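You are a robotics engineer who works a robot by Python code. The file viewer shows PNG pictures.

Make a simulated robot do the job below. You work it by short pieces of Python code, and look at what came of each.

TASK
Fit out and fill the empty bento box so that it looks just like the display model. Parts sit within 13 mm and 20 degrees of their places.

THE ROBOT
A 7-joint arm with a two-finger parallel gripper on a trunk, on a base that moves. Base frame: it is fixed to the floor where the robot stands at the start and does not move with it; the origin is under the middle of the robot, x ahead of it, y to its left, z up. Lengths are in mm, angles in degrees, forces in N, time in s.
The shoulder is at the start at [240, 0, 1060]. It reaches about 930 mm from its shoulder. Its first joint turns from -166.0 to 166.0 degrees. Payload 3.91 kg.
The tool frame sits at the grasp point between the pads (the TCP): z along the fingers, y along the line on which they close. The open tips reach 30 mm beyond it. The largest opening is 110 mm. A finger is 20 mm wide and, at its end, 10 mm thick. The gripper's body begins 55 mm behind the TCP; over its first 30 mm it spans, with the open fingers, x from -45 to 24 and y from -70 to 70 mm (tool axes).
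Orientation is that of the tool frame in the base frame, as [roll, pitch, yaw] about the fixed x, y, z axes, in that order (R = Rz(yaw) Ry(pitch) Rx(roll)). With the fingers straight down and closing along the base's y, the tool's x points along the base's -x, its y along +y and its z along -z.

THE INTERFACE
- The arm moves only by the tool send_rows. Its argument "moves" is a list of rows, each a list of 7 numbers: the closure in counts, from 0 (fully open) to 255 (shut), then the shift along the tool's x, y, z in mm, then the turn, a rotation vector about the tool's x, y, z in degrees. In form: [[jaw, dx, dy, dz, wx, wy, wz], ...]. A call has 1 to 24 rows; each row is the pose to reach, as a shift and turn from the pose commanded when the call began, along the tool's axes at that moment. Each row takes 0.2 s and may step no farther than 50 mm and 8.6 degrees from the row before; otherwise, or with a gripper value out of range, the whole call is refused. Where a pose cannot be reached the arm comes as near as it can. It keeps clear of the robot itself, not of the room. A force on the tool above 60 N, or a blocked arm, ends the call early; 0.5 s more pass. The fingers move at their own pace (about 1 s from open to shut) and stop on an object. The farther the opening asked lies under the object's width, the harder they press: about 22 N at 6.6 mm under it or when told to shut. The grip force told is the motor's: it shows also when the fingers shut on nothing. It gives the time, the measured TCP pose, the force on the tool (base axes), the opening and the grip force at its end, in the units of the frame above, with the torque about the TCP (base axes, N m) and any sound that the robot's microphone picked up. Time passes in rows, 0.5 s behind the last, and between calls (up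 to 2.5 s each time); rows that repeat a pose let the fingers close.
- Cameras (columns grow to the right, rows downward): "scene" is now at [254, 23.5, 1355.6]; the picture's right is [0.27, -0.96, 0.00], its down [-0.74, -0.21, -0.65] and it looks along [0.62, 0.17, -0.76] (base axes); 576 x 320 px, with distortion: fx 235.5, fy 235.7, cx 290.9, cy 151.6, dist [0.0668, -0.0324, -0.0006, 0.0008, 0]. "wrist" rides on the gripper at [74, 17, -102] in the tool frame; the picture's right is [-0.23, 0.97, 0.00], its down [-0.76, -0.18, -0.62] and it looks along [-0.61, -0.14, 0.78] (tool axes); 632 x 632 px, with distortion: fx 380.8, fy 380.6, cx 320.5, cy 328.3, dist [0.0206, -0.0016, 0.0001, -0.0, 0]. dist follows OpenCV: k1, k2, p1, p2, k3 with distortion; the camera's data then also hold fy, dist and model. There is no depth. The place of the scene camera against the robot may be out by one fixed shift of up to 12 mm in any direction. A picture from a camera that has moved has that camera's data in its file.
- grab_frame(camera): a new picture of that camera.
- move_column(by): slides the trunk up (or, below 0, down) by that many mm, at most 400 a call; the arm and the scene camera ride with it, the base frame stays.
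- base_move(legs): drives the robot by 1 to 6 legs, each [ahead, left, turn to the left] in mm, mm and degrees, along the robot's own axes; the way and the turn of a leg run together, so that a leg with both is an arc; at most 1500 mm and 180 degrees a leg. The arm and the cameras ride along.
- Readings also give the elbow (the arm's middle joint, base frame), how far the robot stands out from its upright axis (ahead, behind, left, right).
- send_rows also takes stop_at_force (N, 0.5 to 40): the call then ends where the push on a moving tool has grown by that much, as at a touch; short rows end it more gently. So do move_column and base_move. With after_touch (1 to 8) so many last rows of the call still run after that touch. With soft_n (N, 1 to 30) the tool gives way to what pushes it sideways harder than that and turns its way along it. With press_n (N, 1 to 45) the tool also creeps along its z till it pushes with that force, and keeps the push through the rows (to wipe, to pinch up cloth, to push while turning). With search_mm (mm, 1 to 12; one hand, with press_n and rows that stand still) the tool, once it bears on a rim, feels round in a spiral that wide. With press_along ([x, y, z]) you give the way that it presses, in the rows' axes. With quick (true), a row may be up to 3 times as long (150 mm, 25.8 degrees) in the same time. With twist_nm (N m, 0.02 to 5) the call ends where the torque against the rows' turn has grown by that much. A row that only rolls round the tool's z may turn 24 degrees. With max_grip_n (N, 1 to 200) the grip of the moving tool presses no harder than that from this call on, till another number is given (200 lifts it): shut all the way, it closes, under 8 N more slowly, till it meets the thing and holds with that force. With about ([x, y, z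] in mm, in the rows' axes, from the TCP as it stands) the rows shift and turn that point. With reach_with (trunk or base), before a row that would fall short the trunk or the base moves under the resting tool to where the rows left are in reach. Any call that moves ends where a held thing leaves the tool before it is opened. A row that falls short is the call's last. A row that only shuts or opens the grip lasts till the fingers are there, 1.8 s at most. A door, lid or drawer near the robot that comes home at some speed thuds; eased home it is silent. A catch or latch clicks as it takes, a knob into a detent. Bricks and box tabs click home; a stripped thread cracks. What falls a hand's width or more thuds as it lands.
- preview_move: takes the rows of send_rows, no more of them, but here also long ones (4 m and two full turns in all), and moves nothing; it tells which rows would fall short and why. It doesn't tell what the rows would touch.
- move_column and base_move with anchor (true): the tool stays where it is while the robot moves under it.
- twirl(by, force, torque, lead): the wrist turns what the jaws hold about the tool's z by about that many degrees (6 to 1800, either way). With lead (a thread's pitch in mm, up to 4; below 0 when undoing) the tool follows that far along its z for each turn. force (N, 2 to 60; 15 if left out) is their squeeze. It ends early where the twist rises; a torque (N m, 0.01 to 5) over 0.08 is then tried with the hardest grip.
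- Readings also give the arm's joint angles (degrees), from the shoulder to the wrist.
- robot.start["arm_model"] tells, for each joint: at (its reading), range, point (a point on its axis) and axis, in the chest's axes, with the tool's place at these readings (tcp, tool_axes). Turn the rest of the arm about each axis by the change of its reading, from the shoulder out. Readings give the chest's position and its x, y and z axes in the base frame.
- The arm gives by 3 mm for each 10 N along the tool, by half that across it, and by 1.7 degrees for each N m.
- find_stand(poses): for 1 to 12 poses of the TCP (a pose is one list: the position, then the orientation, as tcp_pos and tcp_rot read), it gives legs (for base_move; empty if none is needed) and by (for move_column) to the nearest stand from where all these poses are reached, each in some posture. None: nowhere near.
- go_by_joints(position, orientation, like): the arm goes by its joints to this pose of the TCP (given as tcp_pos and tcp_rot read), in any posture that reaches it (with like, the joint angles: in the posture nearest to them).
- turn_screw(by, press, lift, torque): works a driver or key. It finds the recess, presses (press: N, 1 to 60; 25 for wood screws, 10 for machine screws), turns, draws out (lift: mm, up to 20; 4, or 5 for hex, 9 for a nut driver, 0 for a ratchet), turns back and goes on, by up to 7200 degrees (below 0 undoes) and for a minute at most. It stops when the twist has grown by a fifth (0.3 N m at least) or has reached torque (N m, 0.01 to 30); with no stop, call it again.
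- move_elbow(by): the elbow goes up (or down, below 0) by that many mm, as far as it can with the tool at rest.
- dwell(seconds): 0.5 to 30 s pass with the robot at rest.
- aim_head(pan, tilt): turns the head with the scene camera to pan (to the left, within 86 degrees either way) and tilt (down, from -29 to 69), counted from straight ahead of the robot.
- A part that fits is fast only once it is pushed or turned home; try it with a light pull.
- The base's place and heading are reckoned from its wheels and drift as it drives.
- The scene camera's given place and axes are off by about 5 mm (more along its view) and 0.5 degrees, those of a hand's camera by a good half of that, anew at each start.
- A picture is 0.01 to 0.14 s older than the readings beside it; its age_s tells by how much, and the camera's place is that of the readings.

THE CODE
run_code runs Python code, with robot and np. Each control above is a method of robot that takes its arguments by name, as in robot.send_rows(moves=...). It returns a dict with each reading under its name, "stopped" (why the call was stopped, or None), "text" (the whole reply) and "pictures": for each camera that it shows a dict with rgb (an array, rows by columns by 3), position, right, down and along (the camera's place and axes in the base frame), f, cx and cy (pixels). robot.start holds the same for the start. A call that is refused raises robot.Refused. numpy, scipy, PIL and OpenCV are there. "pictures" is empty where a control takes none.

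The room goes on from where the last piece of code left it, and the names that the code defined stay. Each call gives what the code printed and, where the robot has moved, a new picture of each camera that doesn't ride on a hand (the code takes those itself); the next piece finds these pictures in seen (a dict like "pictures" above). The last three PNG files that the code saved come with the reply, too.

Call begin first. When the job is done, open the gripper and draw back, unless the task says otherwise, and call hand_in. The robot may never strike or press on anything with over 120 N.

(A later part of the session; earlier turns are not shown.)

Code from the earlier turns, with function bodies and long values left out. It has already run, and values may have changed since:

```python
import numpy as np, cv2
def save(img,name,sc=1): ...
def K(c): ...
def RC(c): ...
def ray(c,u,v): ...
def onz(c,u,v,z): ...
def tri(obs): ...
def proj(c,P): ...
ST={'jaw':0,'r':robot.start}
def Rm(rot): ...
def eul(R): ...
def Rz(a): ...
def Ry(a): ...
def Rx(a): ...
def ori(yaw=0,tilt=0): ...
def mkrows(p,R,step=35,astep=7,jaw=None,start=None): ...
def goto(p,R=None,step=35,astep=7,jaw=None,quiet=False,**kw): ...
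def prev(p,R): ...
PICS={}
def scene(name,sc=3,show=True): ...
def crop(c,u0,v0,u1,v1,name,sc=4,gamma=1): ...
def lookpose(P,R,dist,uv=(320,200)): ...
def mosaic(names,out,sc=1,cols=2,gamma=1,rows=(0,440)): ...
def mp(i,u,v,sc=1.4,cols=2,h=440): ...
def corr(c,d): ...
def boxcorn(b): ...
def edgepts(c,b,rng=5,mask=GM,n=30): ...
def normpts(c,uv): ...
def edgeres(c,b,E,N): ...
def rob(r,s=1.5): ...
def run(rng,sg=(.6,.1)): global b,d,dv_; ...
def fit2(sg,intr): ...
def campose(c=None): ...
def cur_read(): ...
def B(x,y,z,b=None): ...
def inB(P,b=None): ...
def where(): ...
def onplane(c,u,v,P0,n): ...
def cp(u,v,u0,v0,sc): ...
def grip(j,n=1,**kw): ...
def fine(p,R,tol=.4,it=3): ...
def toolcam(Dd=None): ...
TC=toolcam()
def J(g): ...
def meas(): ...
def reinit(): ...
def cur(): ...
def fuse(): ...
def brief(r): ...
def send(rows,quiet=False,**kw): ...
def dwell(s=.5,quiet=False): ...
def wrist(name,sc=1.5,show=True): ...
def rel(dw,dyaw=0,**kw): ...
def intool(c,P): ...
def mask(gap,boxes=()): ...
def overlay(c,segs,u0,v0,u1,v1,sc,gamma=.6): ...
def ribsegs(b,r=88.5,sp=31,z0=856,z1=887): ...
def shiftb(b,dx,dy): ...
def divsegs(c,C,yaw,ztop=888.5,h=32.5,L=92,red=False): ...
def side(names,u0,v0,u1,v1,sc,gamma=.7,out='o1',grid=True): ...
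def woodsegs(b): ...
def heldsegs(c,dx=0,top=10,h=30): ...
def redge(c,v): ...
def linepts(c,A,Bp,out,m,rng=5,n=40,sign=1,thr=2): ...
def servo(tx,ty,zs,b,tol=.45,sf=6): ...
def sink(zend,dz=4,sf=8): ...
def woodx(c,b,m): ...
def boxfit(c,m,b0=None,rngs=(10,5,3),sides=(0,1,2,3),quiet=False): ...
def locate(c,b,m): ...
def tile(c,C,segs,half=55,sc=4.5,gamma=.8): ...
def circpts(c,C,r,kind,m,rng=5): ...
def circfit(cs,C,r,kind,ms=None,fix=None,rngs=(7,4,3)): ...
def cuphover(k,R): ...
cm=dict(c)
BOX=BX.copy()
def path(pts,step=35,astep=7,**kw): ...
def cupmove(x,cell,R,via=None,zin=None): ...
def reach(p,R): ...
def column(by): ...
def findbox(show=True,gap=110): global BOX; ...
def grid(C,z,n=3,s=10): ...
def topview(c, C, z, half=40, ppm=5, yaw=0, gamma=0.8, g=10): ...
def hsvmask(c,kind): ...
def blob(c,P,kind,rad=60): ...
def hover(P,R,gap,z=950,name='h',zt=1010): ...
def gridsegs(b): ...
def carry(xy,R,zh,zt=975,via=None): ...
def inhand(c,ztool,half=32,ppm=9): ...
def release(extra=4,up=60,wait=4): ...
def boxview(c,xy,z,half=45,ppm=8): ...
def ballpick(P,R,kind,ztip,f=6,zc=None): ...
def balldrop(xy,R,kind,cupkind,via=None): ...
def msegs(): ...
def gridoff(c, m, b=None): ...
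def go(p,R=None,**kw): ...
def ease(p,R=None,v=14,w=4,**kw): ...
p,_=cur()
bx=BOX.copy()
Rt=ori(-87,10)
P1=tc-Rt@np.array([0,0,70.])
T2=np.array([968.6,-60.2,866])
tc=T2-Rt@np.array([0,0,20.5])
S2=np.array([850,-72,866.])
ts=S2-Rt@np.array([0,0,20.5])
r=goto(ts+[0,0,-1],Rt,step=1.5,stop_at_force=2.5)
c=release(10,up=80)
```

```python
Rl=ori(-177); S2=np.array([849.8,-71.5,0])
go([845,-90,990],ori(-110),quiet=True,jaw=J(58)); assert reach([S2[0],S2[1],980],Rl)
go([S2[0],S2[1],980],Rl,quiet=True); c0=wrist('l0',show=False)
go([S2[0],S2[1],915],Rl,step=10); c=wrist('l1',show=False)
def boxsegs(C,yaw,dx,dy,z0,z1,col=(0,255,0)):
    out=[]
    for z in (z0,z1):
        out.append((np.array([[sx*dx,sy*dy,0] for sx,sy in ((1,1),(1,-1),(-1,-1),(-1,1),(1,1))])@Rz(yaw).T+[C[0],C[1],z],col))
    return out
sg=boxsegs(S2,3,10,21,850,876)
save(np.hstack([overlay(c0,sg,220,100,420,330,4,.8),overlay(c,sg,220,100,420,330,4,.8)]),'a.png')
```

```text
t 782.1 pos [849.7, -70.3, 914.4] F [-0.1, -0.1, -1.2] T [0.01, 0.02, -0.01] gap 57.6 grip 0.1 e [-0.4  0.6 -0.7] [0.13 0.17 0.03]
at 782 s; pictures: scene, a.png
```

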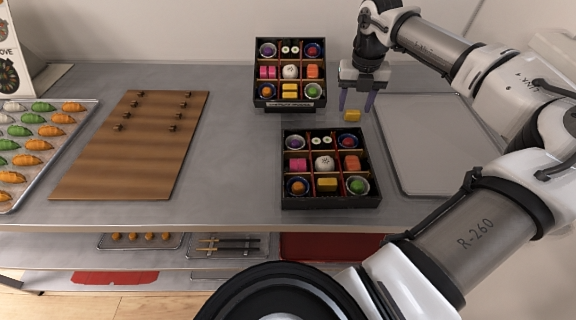

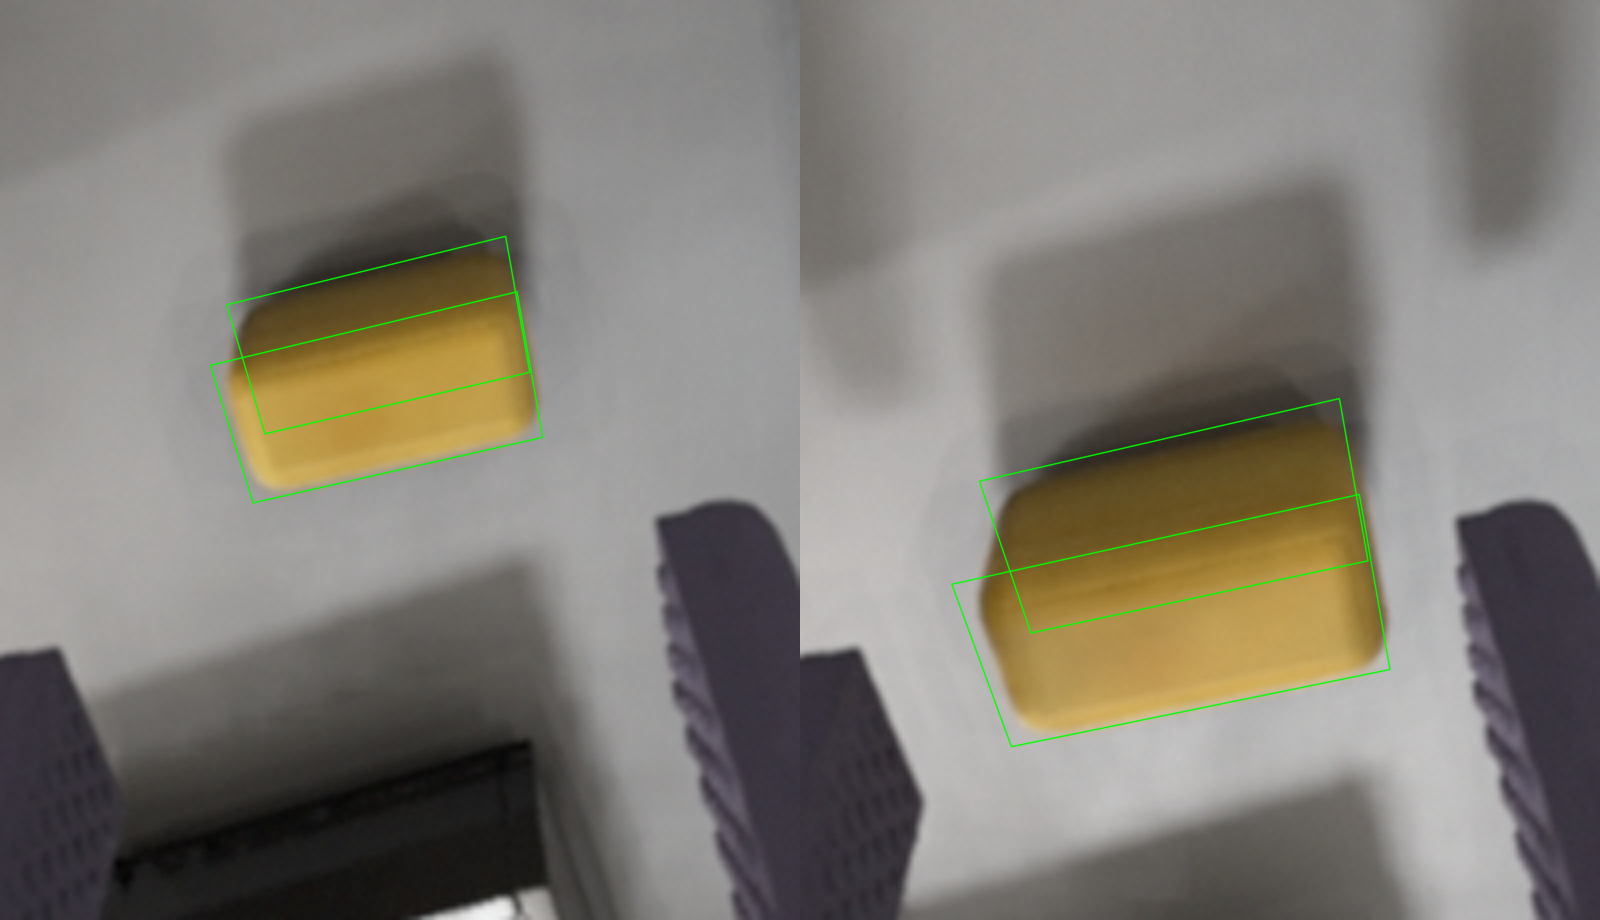

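```python
S2b=S2+Rl@np.array([0,0.9,0])
go([S2b[0],S2b[1],896.3],Rl,step=3,stop_at_force=3.5)
r=grip(255,3,max_grip_n=8); wrist('g1',show=False); p,_=cur(); ease(p+[0,0,6],Rl,v=2); wrist('g2',show=False)
ease(p+[-15,-10,7],Rl,v=6); dwell(2); wrist('g3',show=False)
side(['g1','g2','g3'],200,170,420,370,2.7,.8)
```

```text
t 783.8 pos [850.9, -73.0, 897.0] F [0.0, -0.2, 0.2] T [0.0, -0.05, 0.02] gap 57.6 grip 0.0 e [ 0.3 -0.5  0.8] [0.1  0.13 0.04]
t 786.0 pos [850.8, -72.7, 896.8] F [0.6, 0.1, -0.4] T [-0.01, 0.02, -0.01] gap 41.5 grip 6.6 e [ 0.3 -0.5  0.8] [0.1  0.13 0.04]
    ['mean force: [-0.01, -0.03, 0.08]']
t 790.5 pos [835.8, -82.8, 904.1] F [0.0, -0.2, 0.4] T [0.03, 0.01, -0.01] gap 41.5 grip 7.0 e [ 0.1 -0.6  1.3] [-0.27 -0.03  0.07]
    ['mean force: [0.03, -0.03, -0.32]']
at 790 s; pictures: scene, o1.png
```

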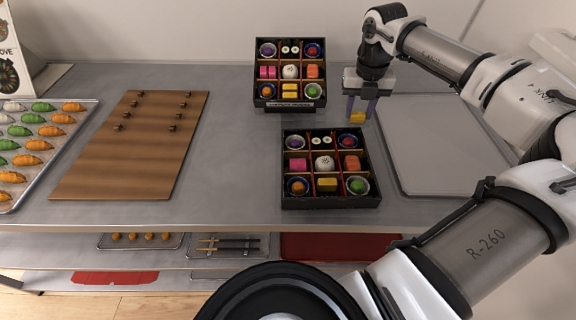

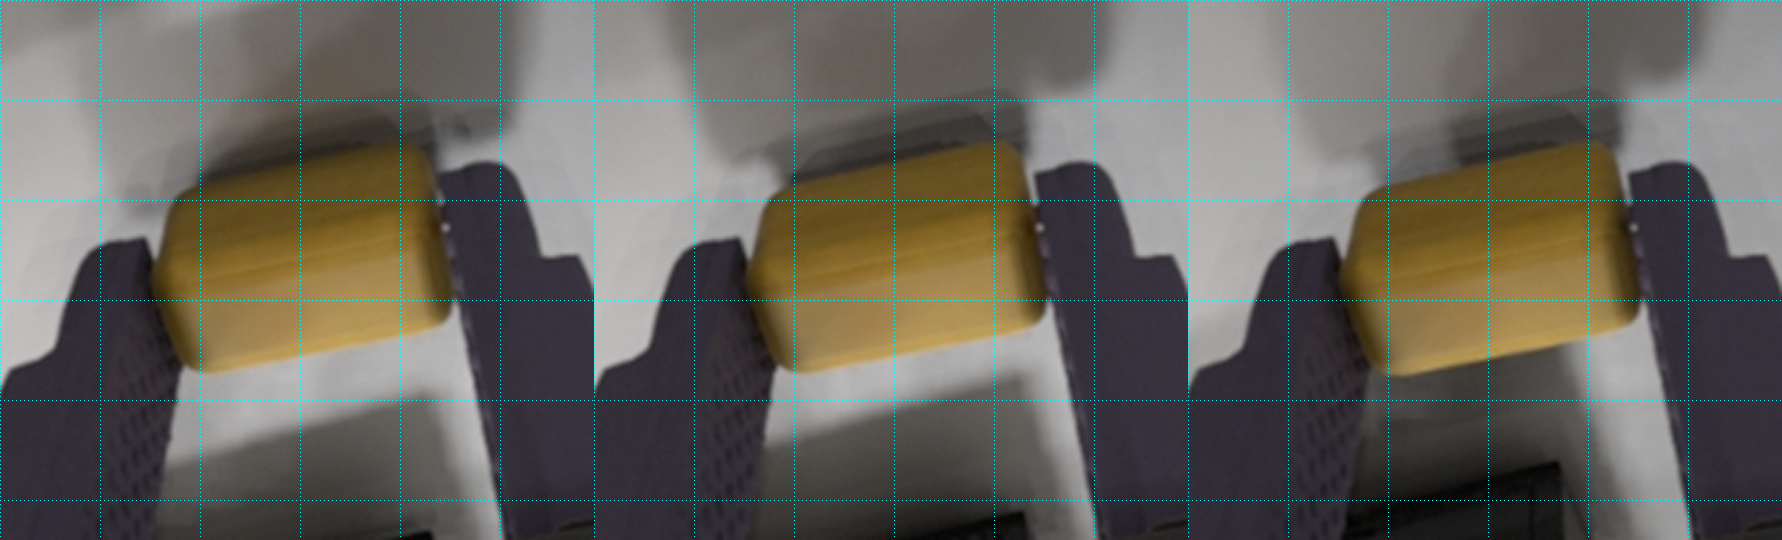

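```python
ease([830,-85,915],ori(-160),v=6,w=4)
ease([830,-85,915],ori(-85),w=4); ease([825,-90,920],ori(-15),w=4)
Rc=ori(BOX[2]); C=B(-75.8,0.6,0)
print(reach([C[0],C[1],955],Rc),reach([C[0],C[1],917],Rc))
ease([790,-130,955],ori(-10),v=10)
assert reach([640,-150,955],ori(0)); ease([640,-150,955],ori(0))
assert reach([C[0],C[1],955],Rc)
r=ease([C[0],C[1],955],Rc,v=12,quiet=False); print(r['joint angles']); c=wrist('pl',show=False)
mk=mask(42,[((-11,11),(-22,22),(20,47))]); print(gridoff(c,mk)); print(reach([C[0],C[1],917],Rc))
save(overlay(c,gridsegs(BOX),130,40,500,400,3,.7),'o2.png')
```

```text
True True
t 808.3 pos [586.1, -15.7, 955.7] F [-0.1, -0.4, -0.2] T [0.01, 0.02, -0.04] gap 41.5 grip 6.0 e [0.1 0.  0.4] [-0.21  0.03 -0.28]
[93.9, 107.2, -64.1, 139.3, -59.4, 93.0, -131.4]
{'x': [(np.float64(-1.6), 10)], 'y': [(np.float64(2.1), 20)]}
True
at 808 s; pictures: scene, o2.png
```

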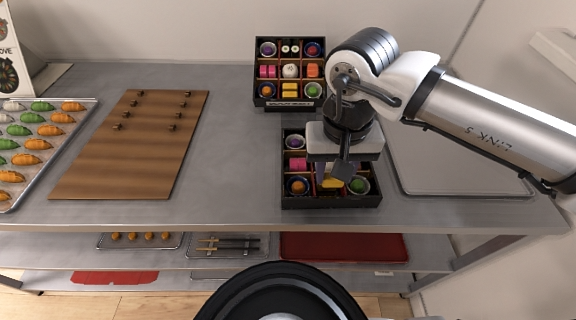

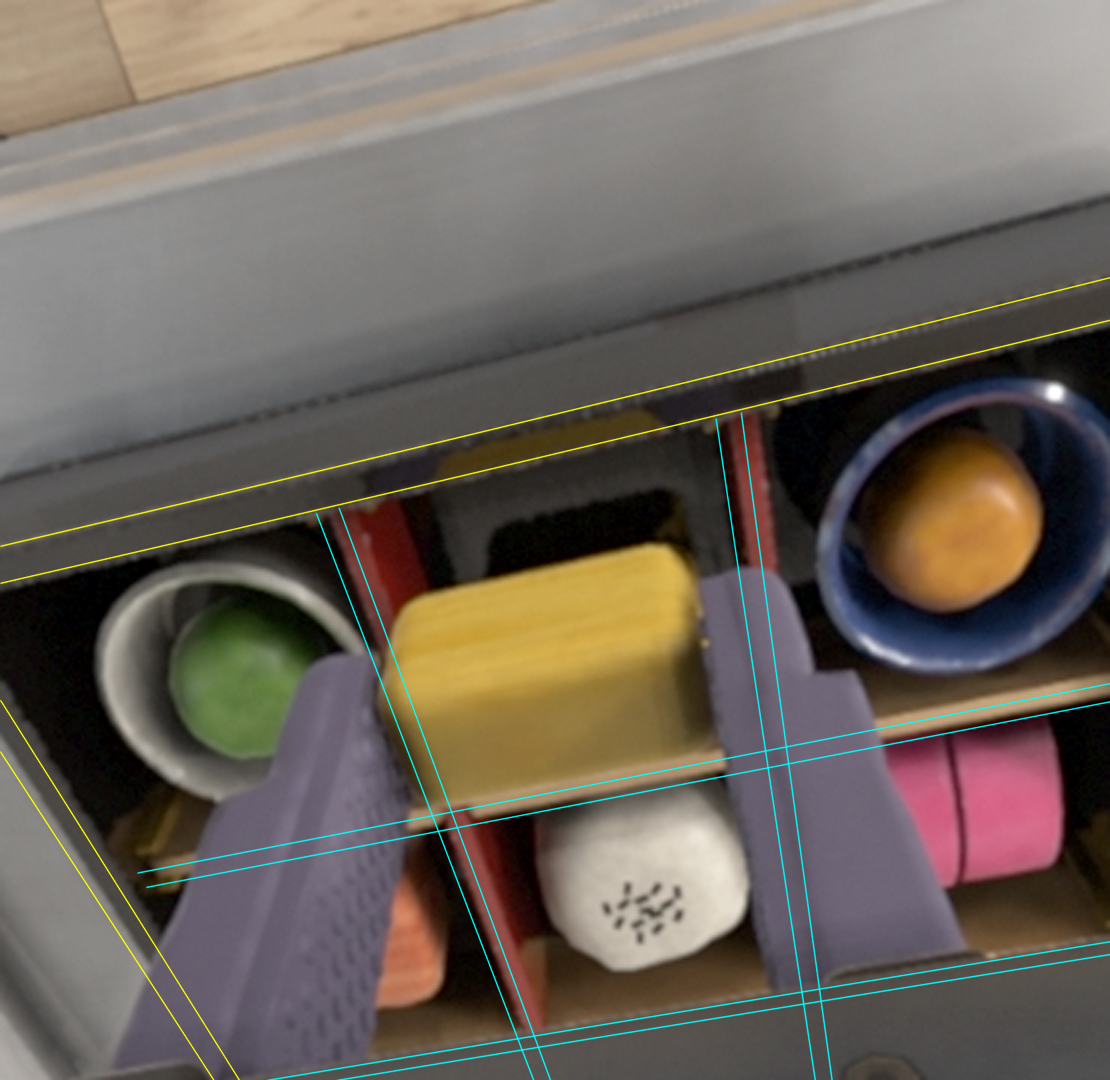

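```python
C=B(-76.8,2.4,0)
ease([C[0],C[1],940],Rc,v=6); r=go([C[0],C[1],931],Rc,step=2.5,stop_at_force=3); c=wrist('pl',show=False); print(gridoff(c,mk),inB(r['tcp_pos']))
sg=boxsegs(cur()[0],BOX[2],10,20.8,931-46.6,931-20.6)+boxsegs(B(-52.7,2,0),BOX[2],10,21,882.5,882.5,(255,0,255))
save(overlay(c,gridsegs(BOX)+sg,170,120,460,380,4,.7),'o2.png')
```

```text
t 810.6 pos [585.5, -13.9, 931.3] F [0.1, 0.4, 0.4] T [0.03, 0.01, 0.02] gap 41.5 grip 6.3 e [-0.1  0.2 -0.1] [-0.2   0.06 -0.32]
{'x': [(np.float64(-1.8), 25)], 'y': [(np.float64(1.1), 7)]} [-76.30644304   1.99568962 931.3       ]
at 811 s; pictures: scene, o2.png
```

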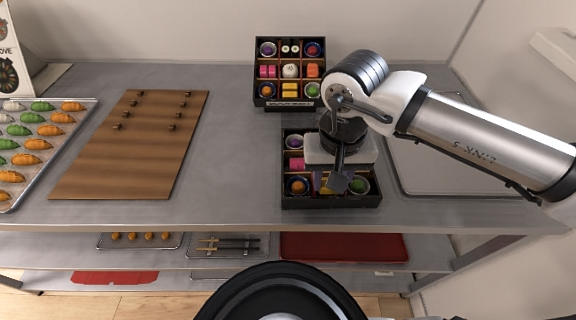

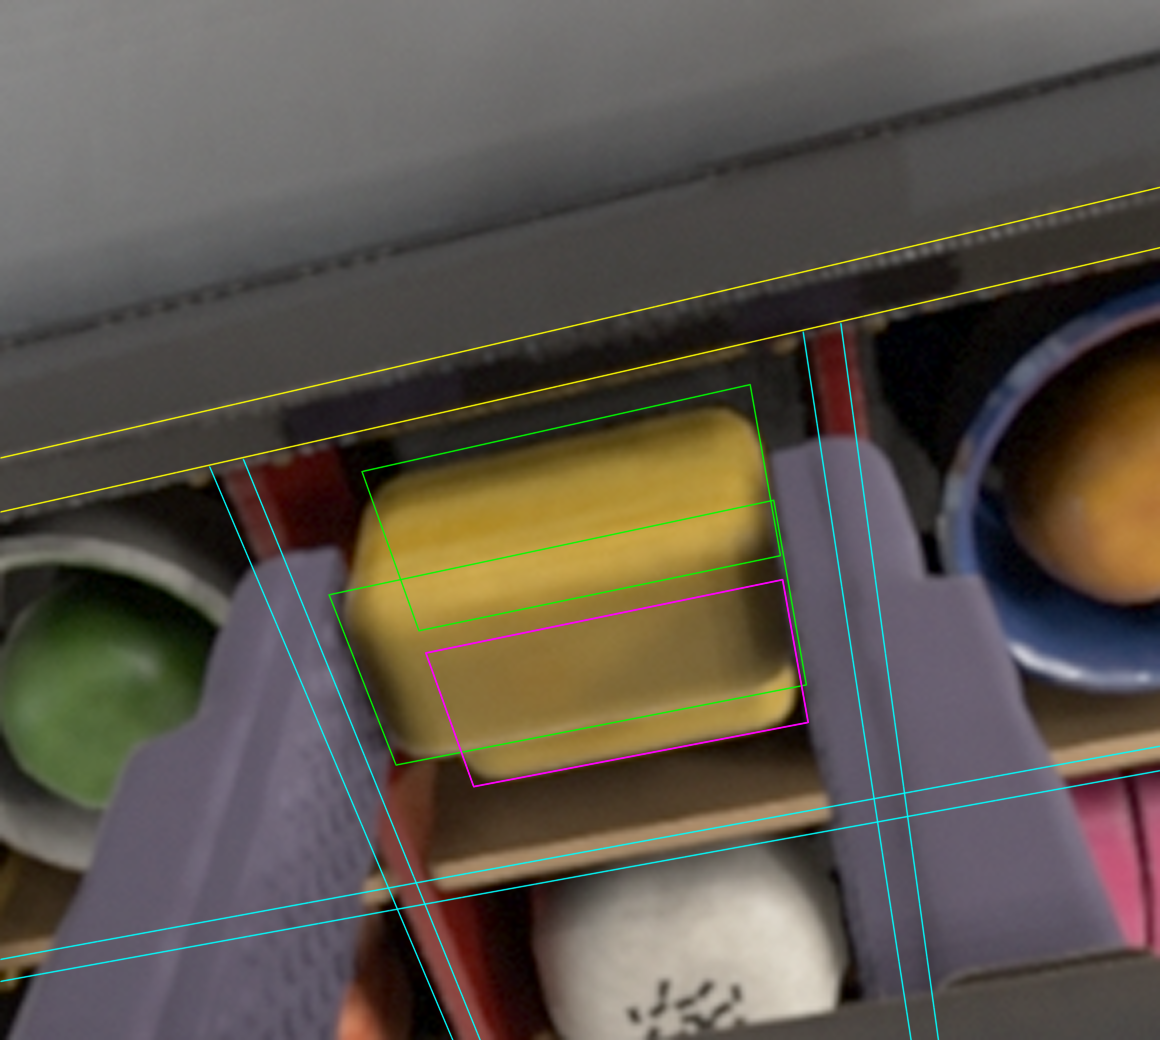

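```python
C=B(-77.2,2.4,0)
r=goto([C[0],C[1],917.6],Rc,step=2,stop_at_force=2.5); c=wrist('pl2',show=False); print(inB(r['tcp_pos']))
assert r['tcp_pos'][2]<920.5 and r['finger_gap']>40
if r['stopped']: rel([0,0,1],quiet=True)
c=release(4,wait=5); mosaic(['pl2','rl'],'m',1.4,gamma=.8); save(boxview(c,(-63,0),882,half=40,ppm=8),'b.png')
```

```text
t 812.3 pos [586.3, -13.0, 919.2] F [-0.1, 0.3, 0.1] T [0.02, 0.01, 0.0] gap 41.5 grip 6.8 e [1.4 0.5 0.5] [-0.18  0.09 -0.3 ]
[-75.3706354    2.75349174 919.2       ]
t 815.6 pos [583.9, -12.8, 977.2] F [0.5, -0.2, 0.0] T [-0.04, 0.02, 0.02] gap 45.7 grip 0.1 e [-1.   0.1 -0.4] [-0.12  0.06  0.18]
at 816 s; pictures: scene, m.png, b.png
```

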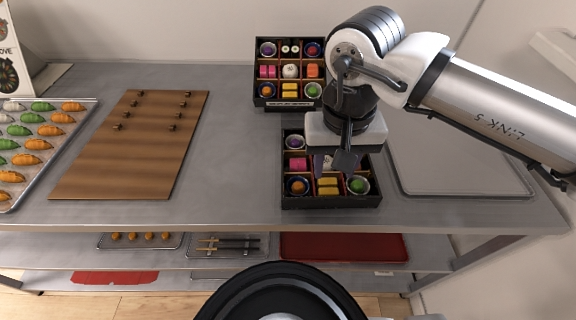

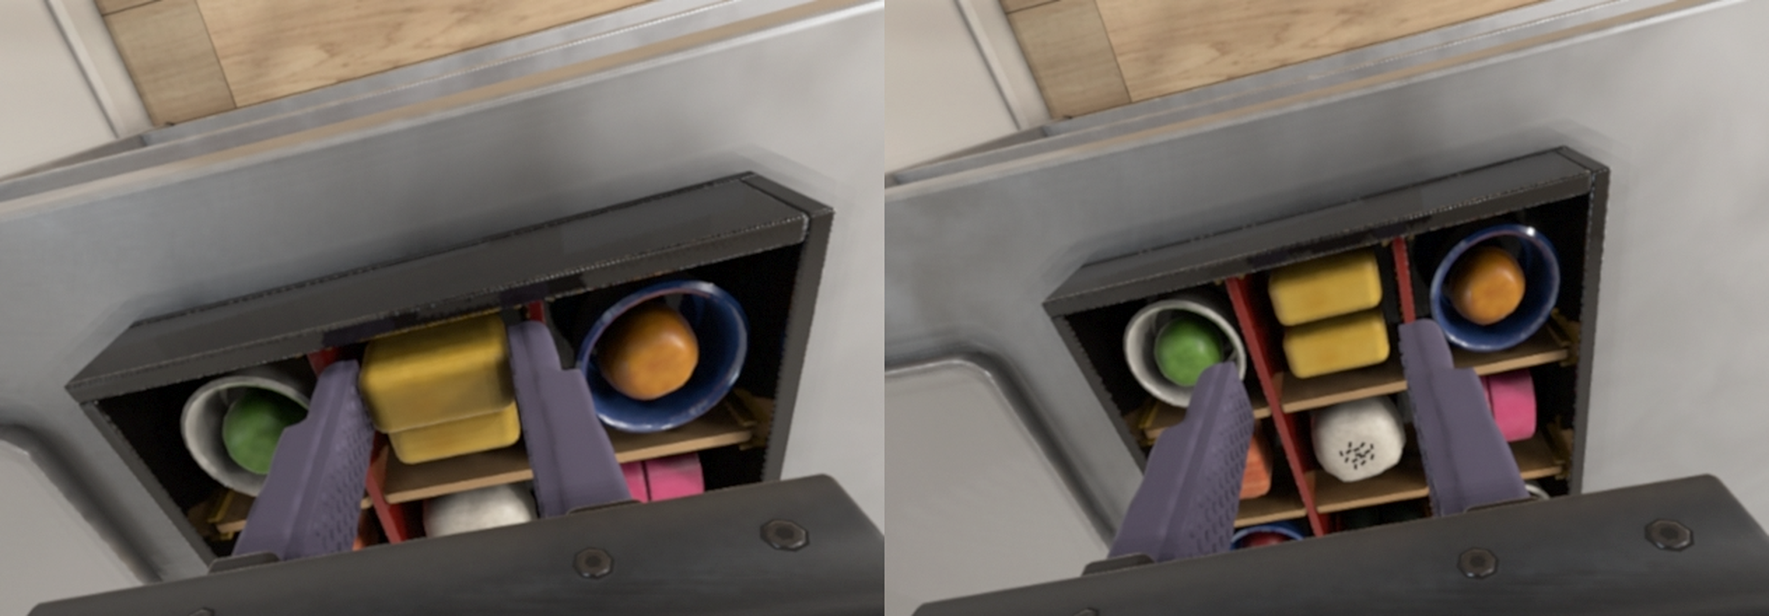

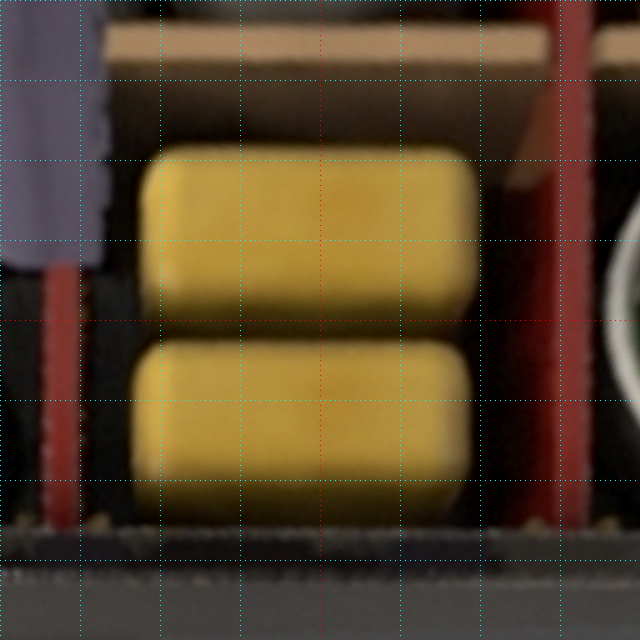

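```python
p,_=cur(); go([p[0]+30,p[1],1060],Rc,jaw=0,quiet=True)
print({k:(np.round(v,1) if k in('position','along','right','down') else None) for k,v in cm.items() if k!='rgb'})
Rv=ori(BOX[2],12); Pc=B(0,0,1130); Pt=Pc-Rv@TC['position']; print(Pt); assert reach(Pt,Rv)
go(Pt,Rv); dwell(1,quiet=True); c=wrist('fin',show=False)
save(c['rgb'],'a.png',1.4)
```

```text
{'position': array([ -5.9,  13.4, 324.2]), 'right': array([ 0.1,  1. , -0.1]), 'down': array([ 1. , -0.1,  0.2]), 'along': array([ 0.2, -0.1, -1. ]), 'f': None, 'cx': None, 'cy': None, 'fy': None, 'dist': None, 'model': None, 'age_s': None, 'tcp': None, 'raw': None}
[ 713.76886114  -14.22126101 1013.34695841]
t 818.1 pos [713.9, -12.3, 1013.9] F [-0.2, 0.3, 0.5] T [0.01, 0.0, -0.02] gap 109.8 grip 0.1 e [-0.   1.9  0.3] [0.05 0.07 0.22]
at 819 s; pictures: scene, a.png
```

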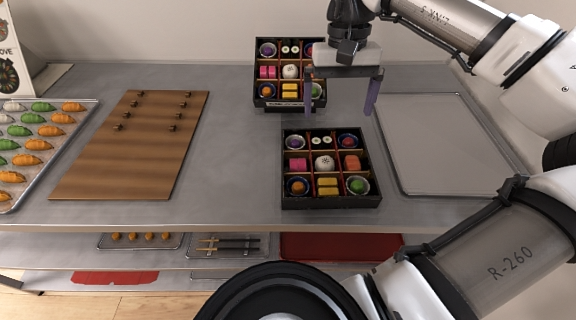

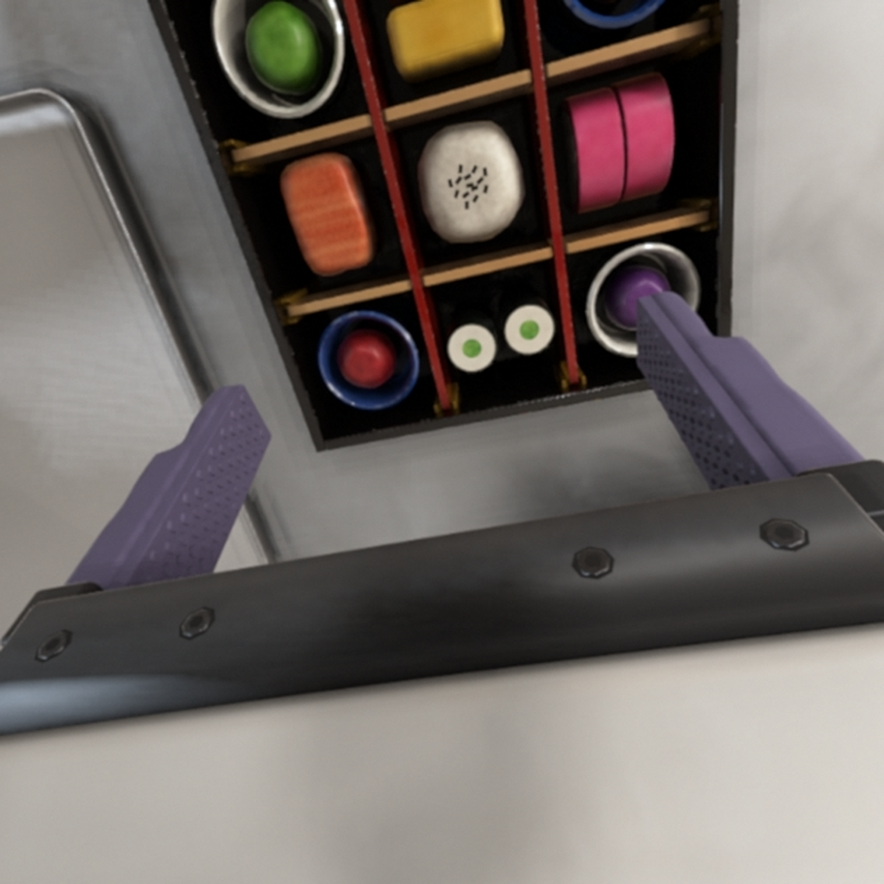

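```python
ok=False
for tl in (24,20,16):
    Rv=ori(BOX[2],tl); Pc=B(-6,13,891.7+324); Pt=Pc-Rv@TC['position']
    if reach(Pt,Rv): ok=True; break
print(ok,tl,Pt)
assert ok
go(Pt,Rv); dwell(1,quiet=True); c=wrist('fin',show=False)
a=topview(c,B(0,0,0),891.7-10,half=105,ppm=4,yaw=BOX[2],g=0); b=topview(cm,[0,0],-10,half=105,ppm=4,g=0)
save(np.hstack([a,b]),'cmp.png'); save(((a.astype(int)+b)//2).astype(np.uint8),'blend.png')
```

```text
would fall short: row 3 (row 3: the arm would meet the robot's body; short by 16.0 mm and 2.0 degrees; another posture of the arm reaches the last pose; with reach_with the robot looks for a place from which the rows are in reach)
would fall short: row 3 (row 3: the arm would meet the robot's body; short by 7.0 mm and 1.0 degrees; another posture of the arm reaches the last pose; with reach_with the robot looks for a place from which the rows are in reach)
True 16 [ 697.5836569    -3.71530761 1095.82934424]
t 820.1 pos [699.7, -4.7, 1096.7] F [-0.2, -0.8, -0.5] T [-0.01, -0.02, -0.01] gap 109.8 grip 0.0 e [ 2.  -0.5  0.8] [-0.    0.11 -0.08]
at 821 s; pictures: scene, cmp.png, blend.png
```

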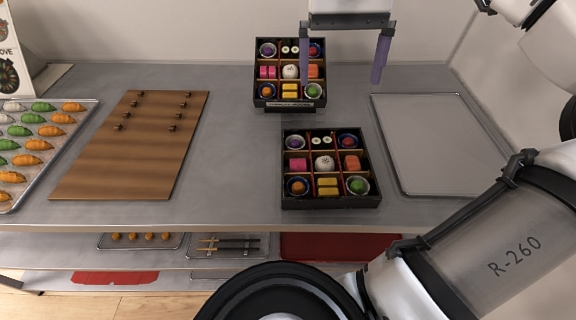

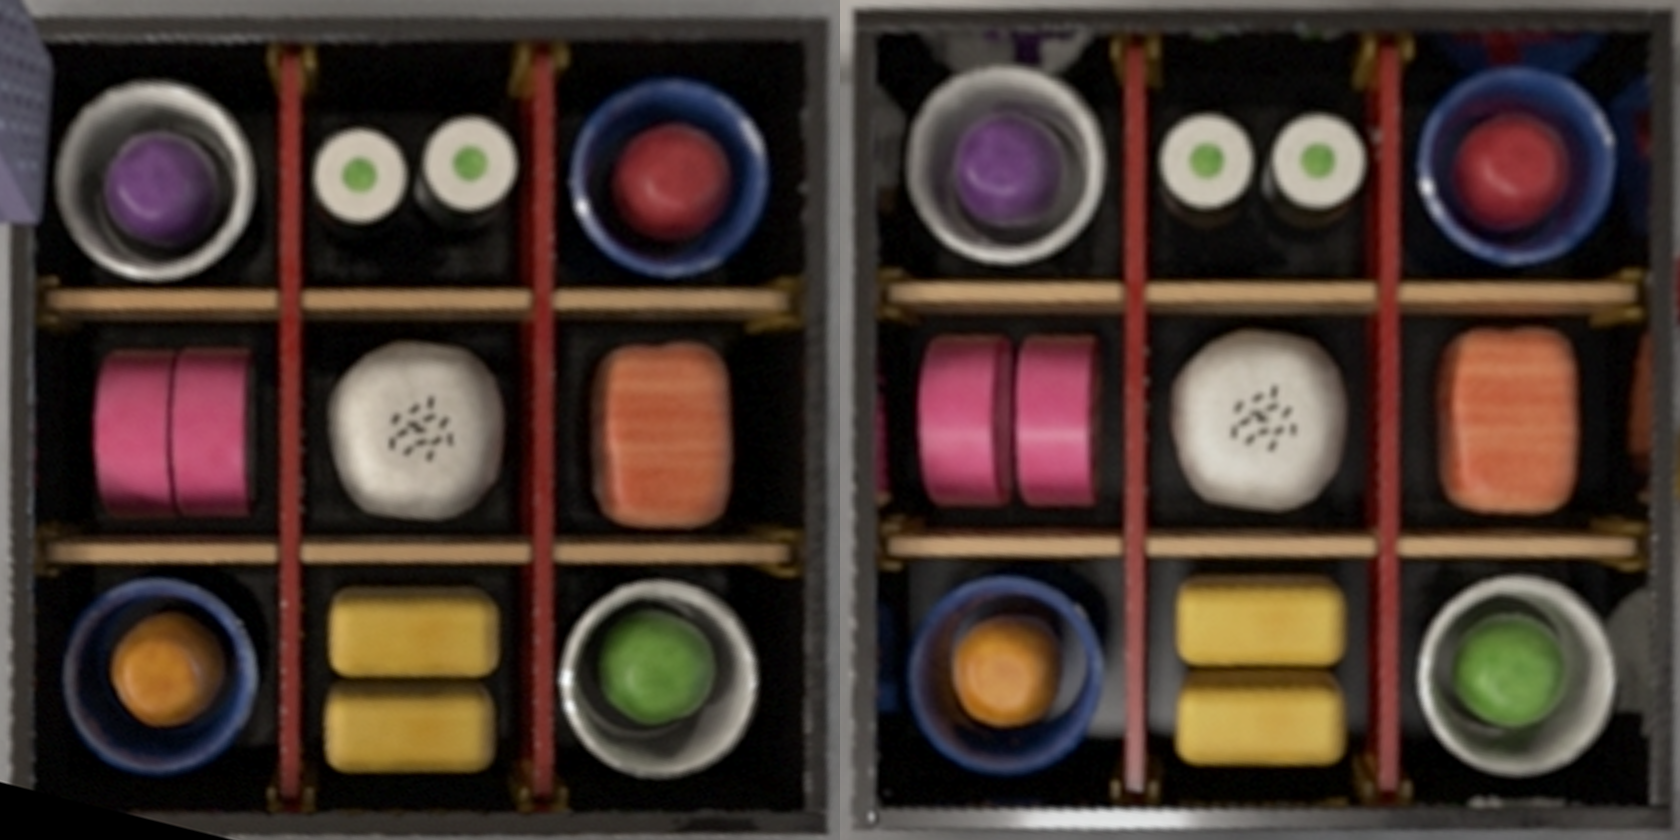

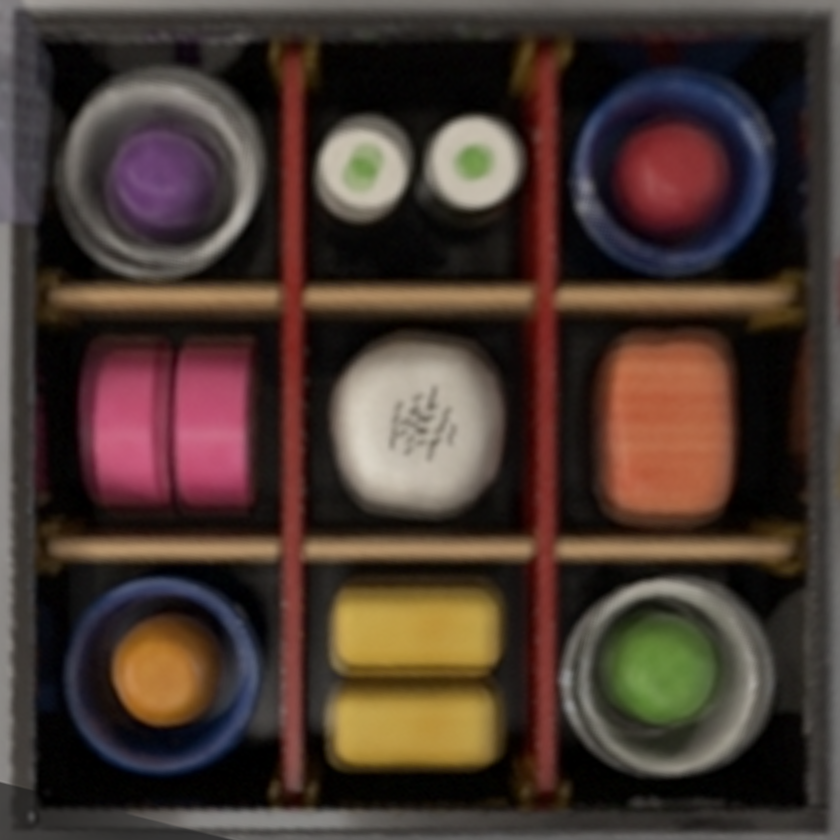

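```python
go([700,-60,1100],ori(0),jaw=0,quiet=True)
r=robot.base_move(legs=[[-150,30,0]]); ST['r']=r; reinit(); print(r['stopped'],r['tcp_pos'],r['finger_gap'])
dwell(2,quiet=True)
im=robot.grab_frame(camera='scene')['pictures']['scene']['rgb']; save(im,'end.png',2.6)
save(robot.start['pictures']['scene']['rgb'],'start.png',2.6)
```

```text
None [545.7, -49.8, 1101.0] 109.8
at 826 s; pictures: scene, end.png, start.png
```

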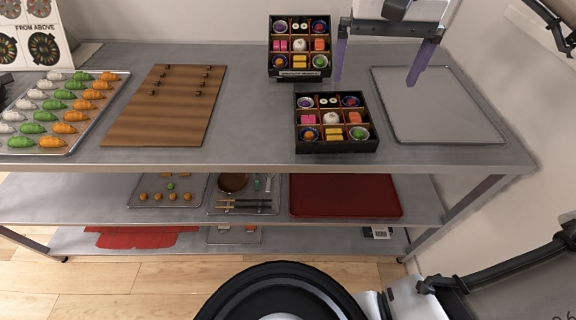

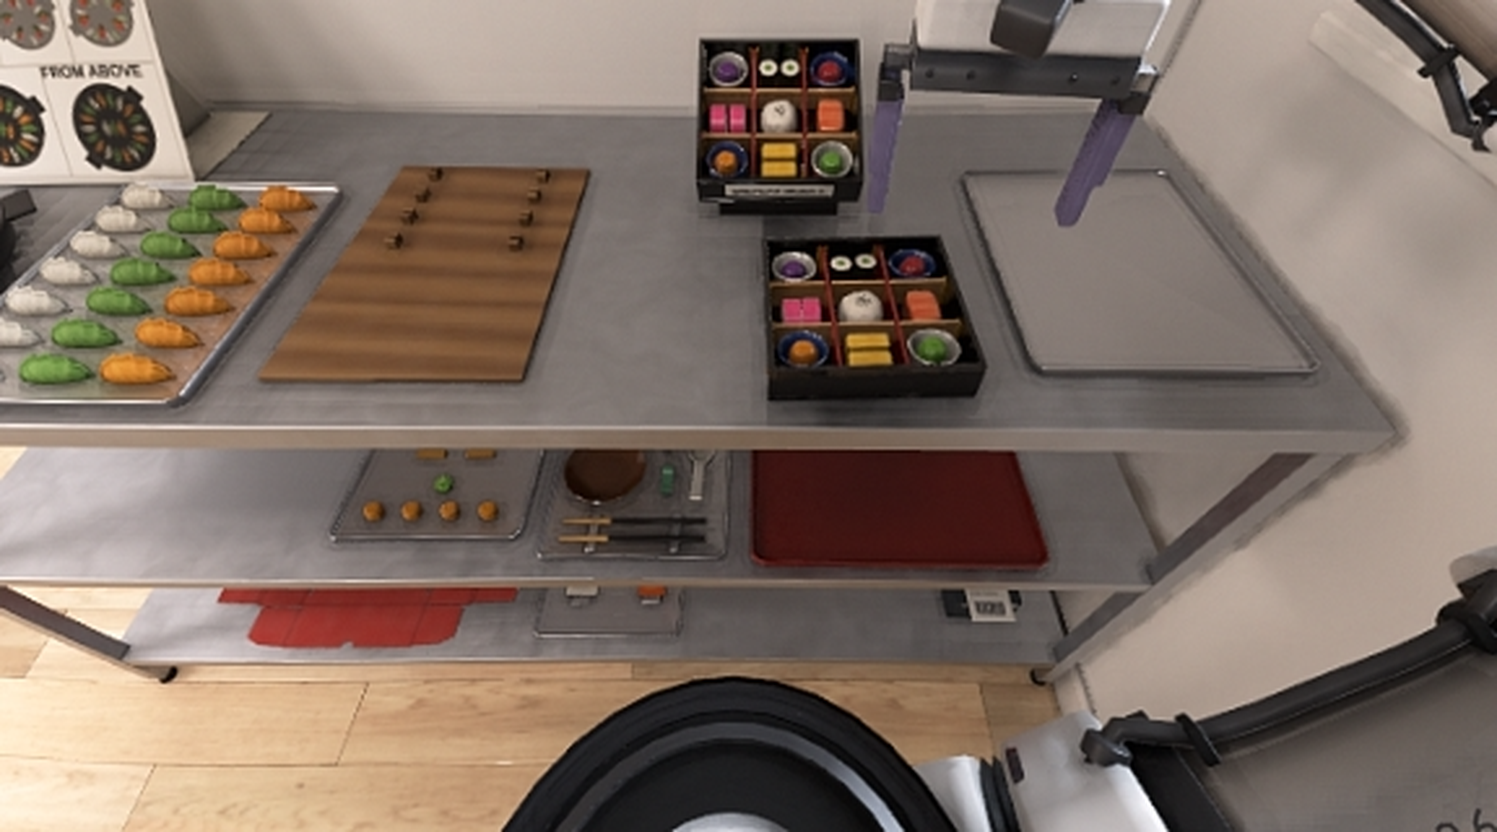

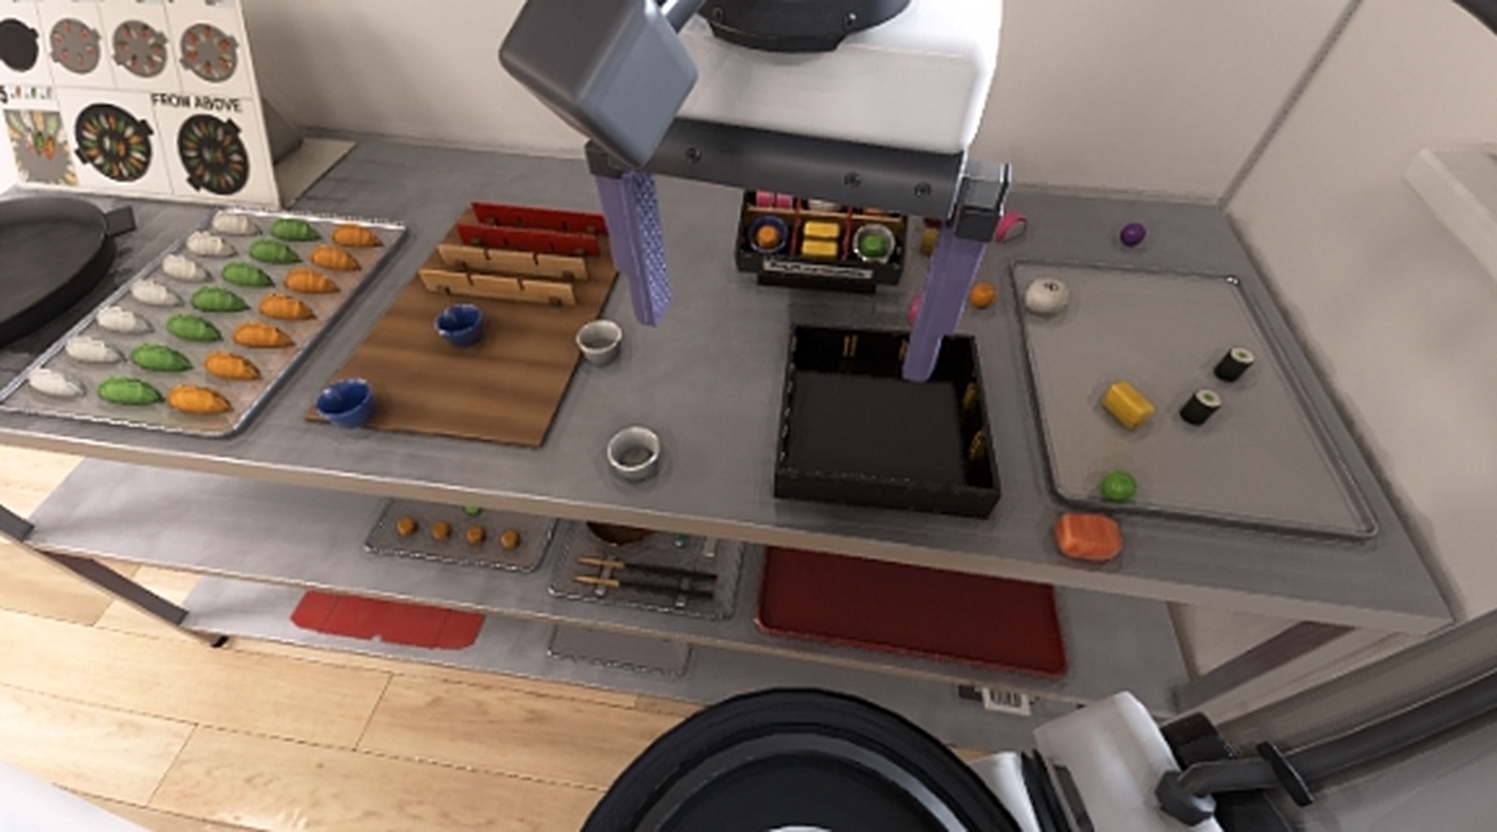

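Request:
hand_in()

```text
Handed in.
```

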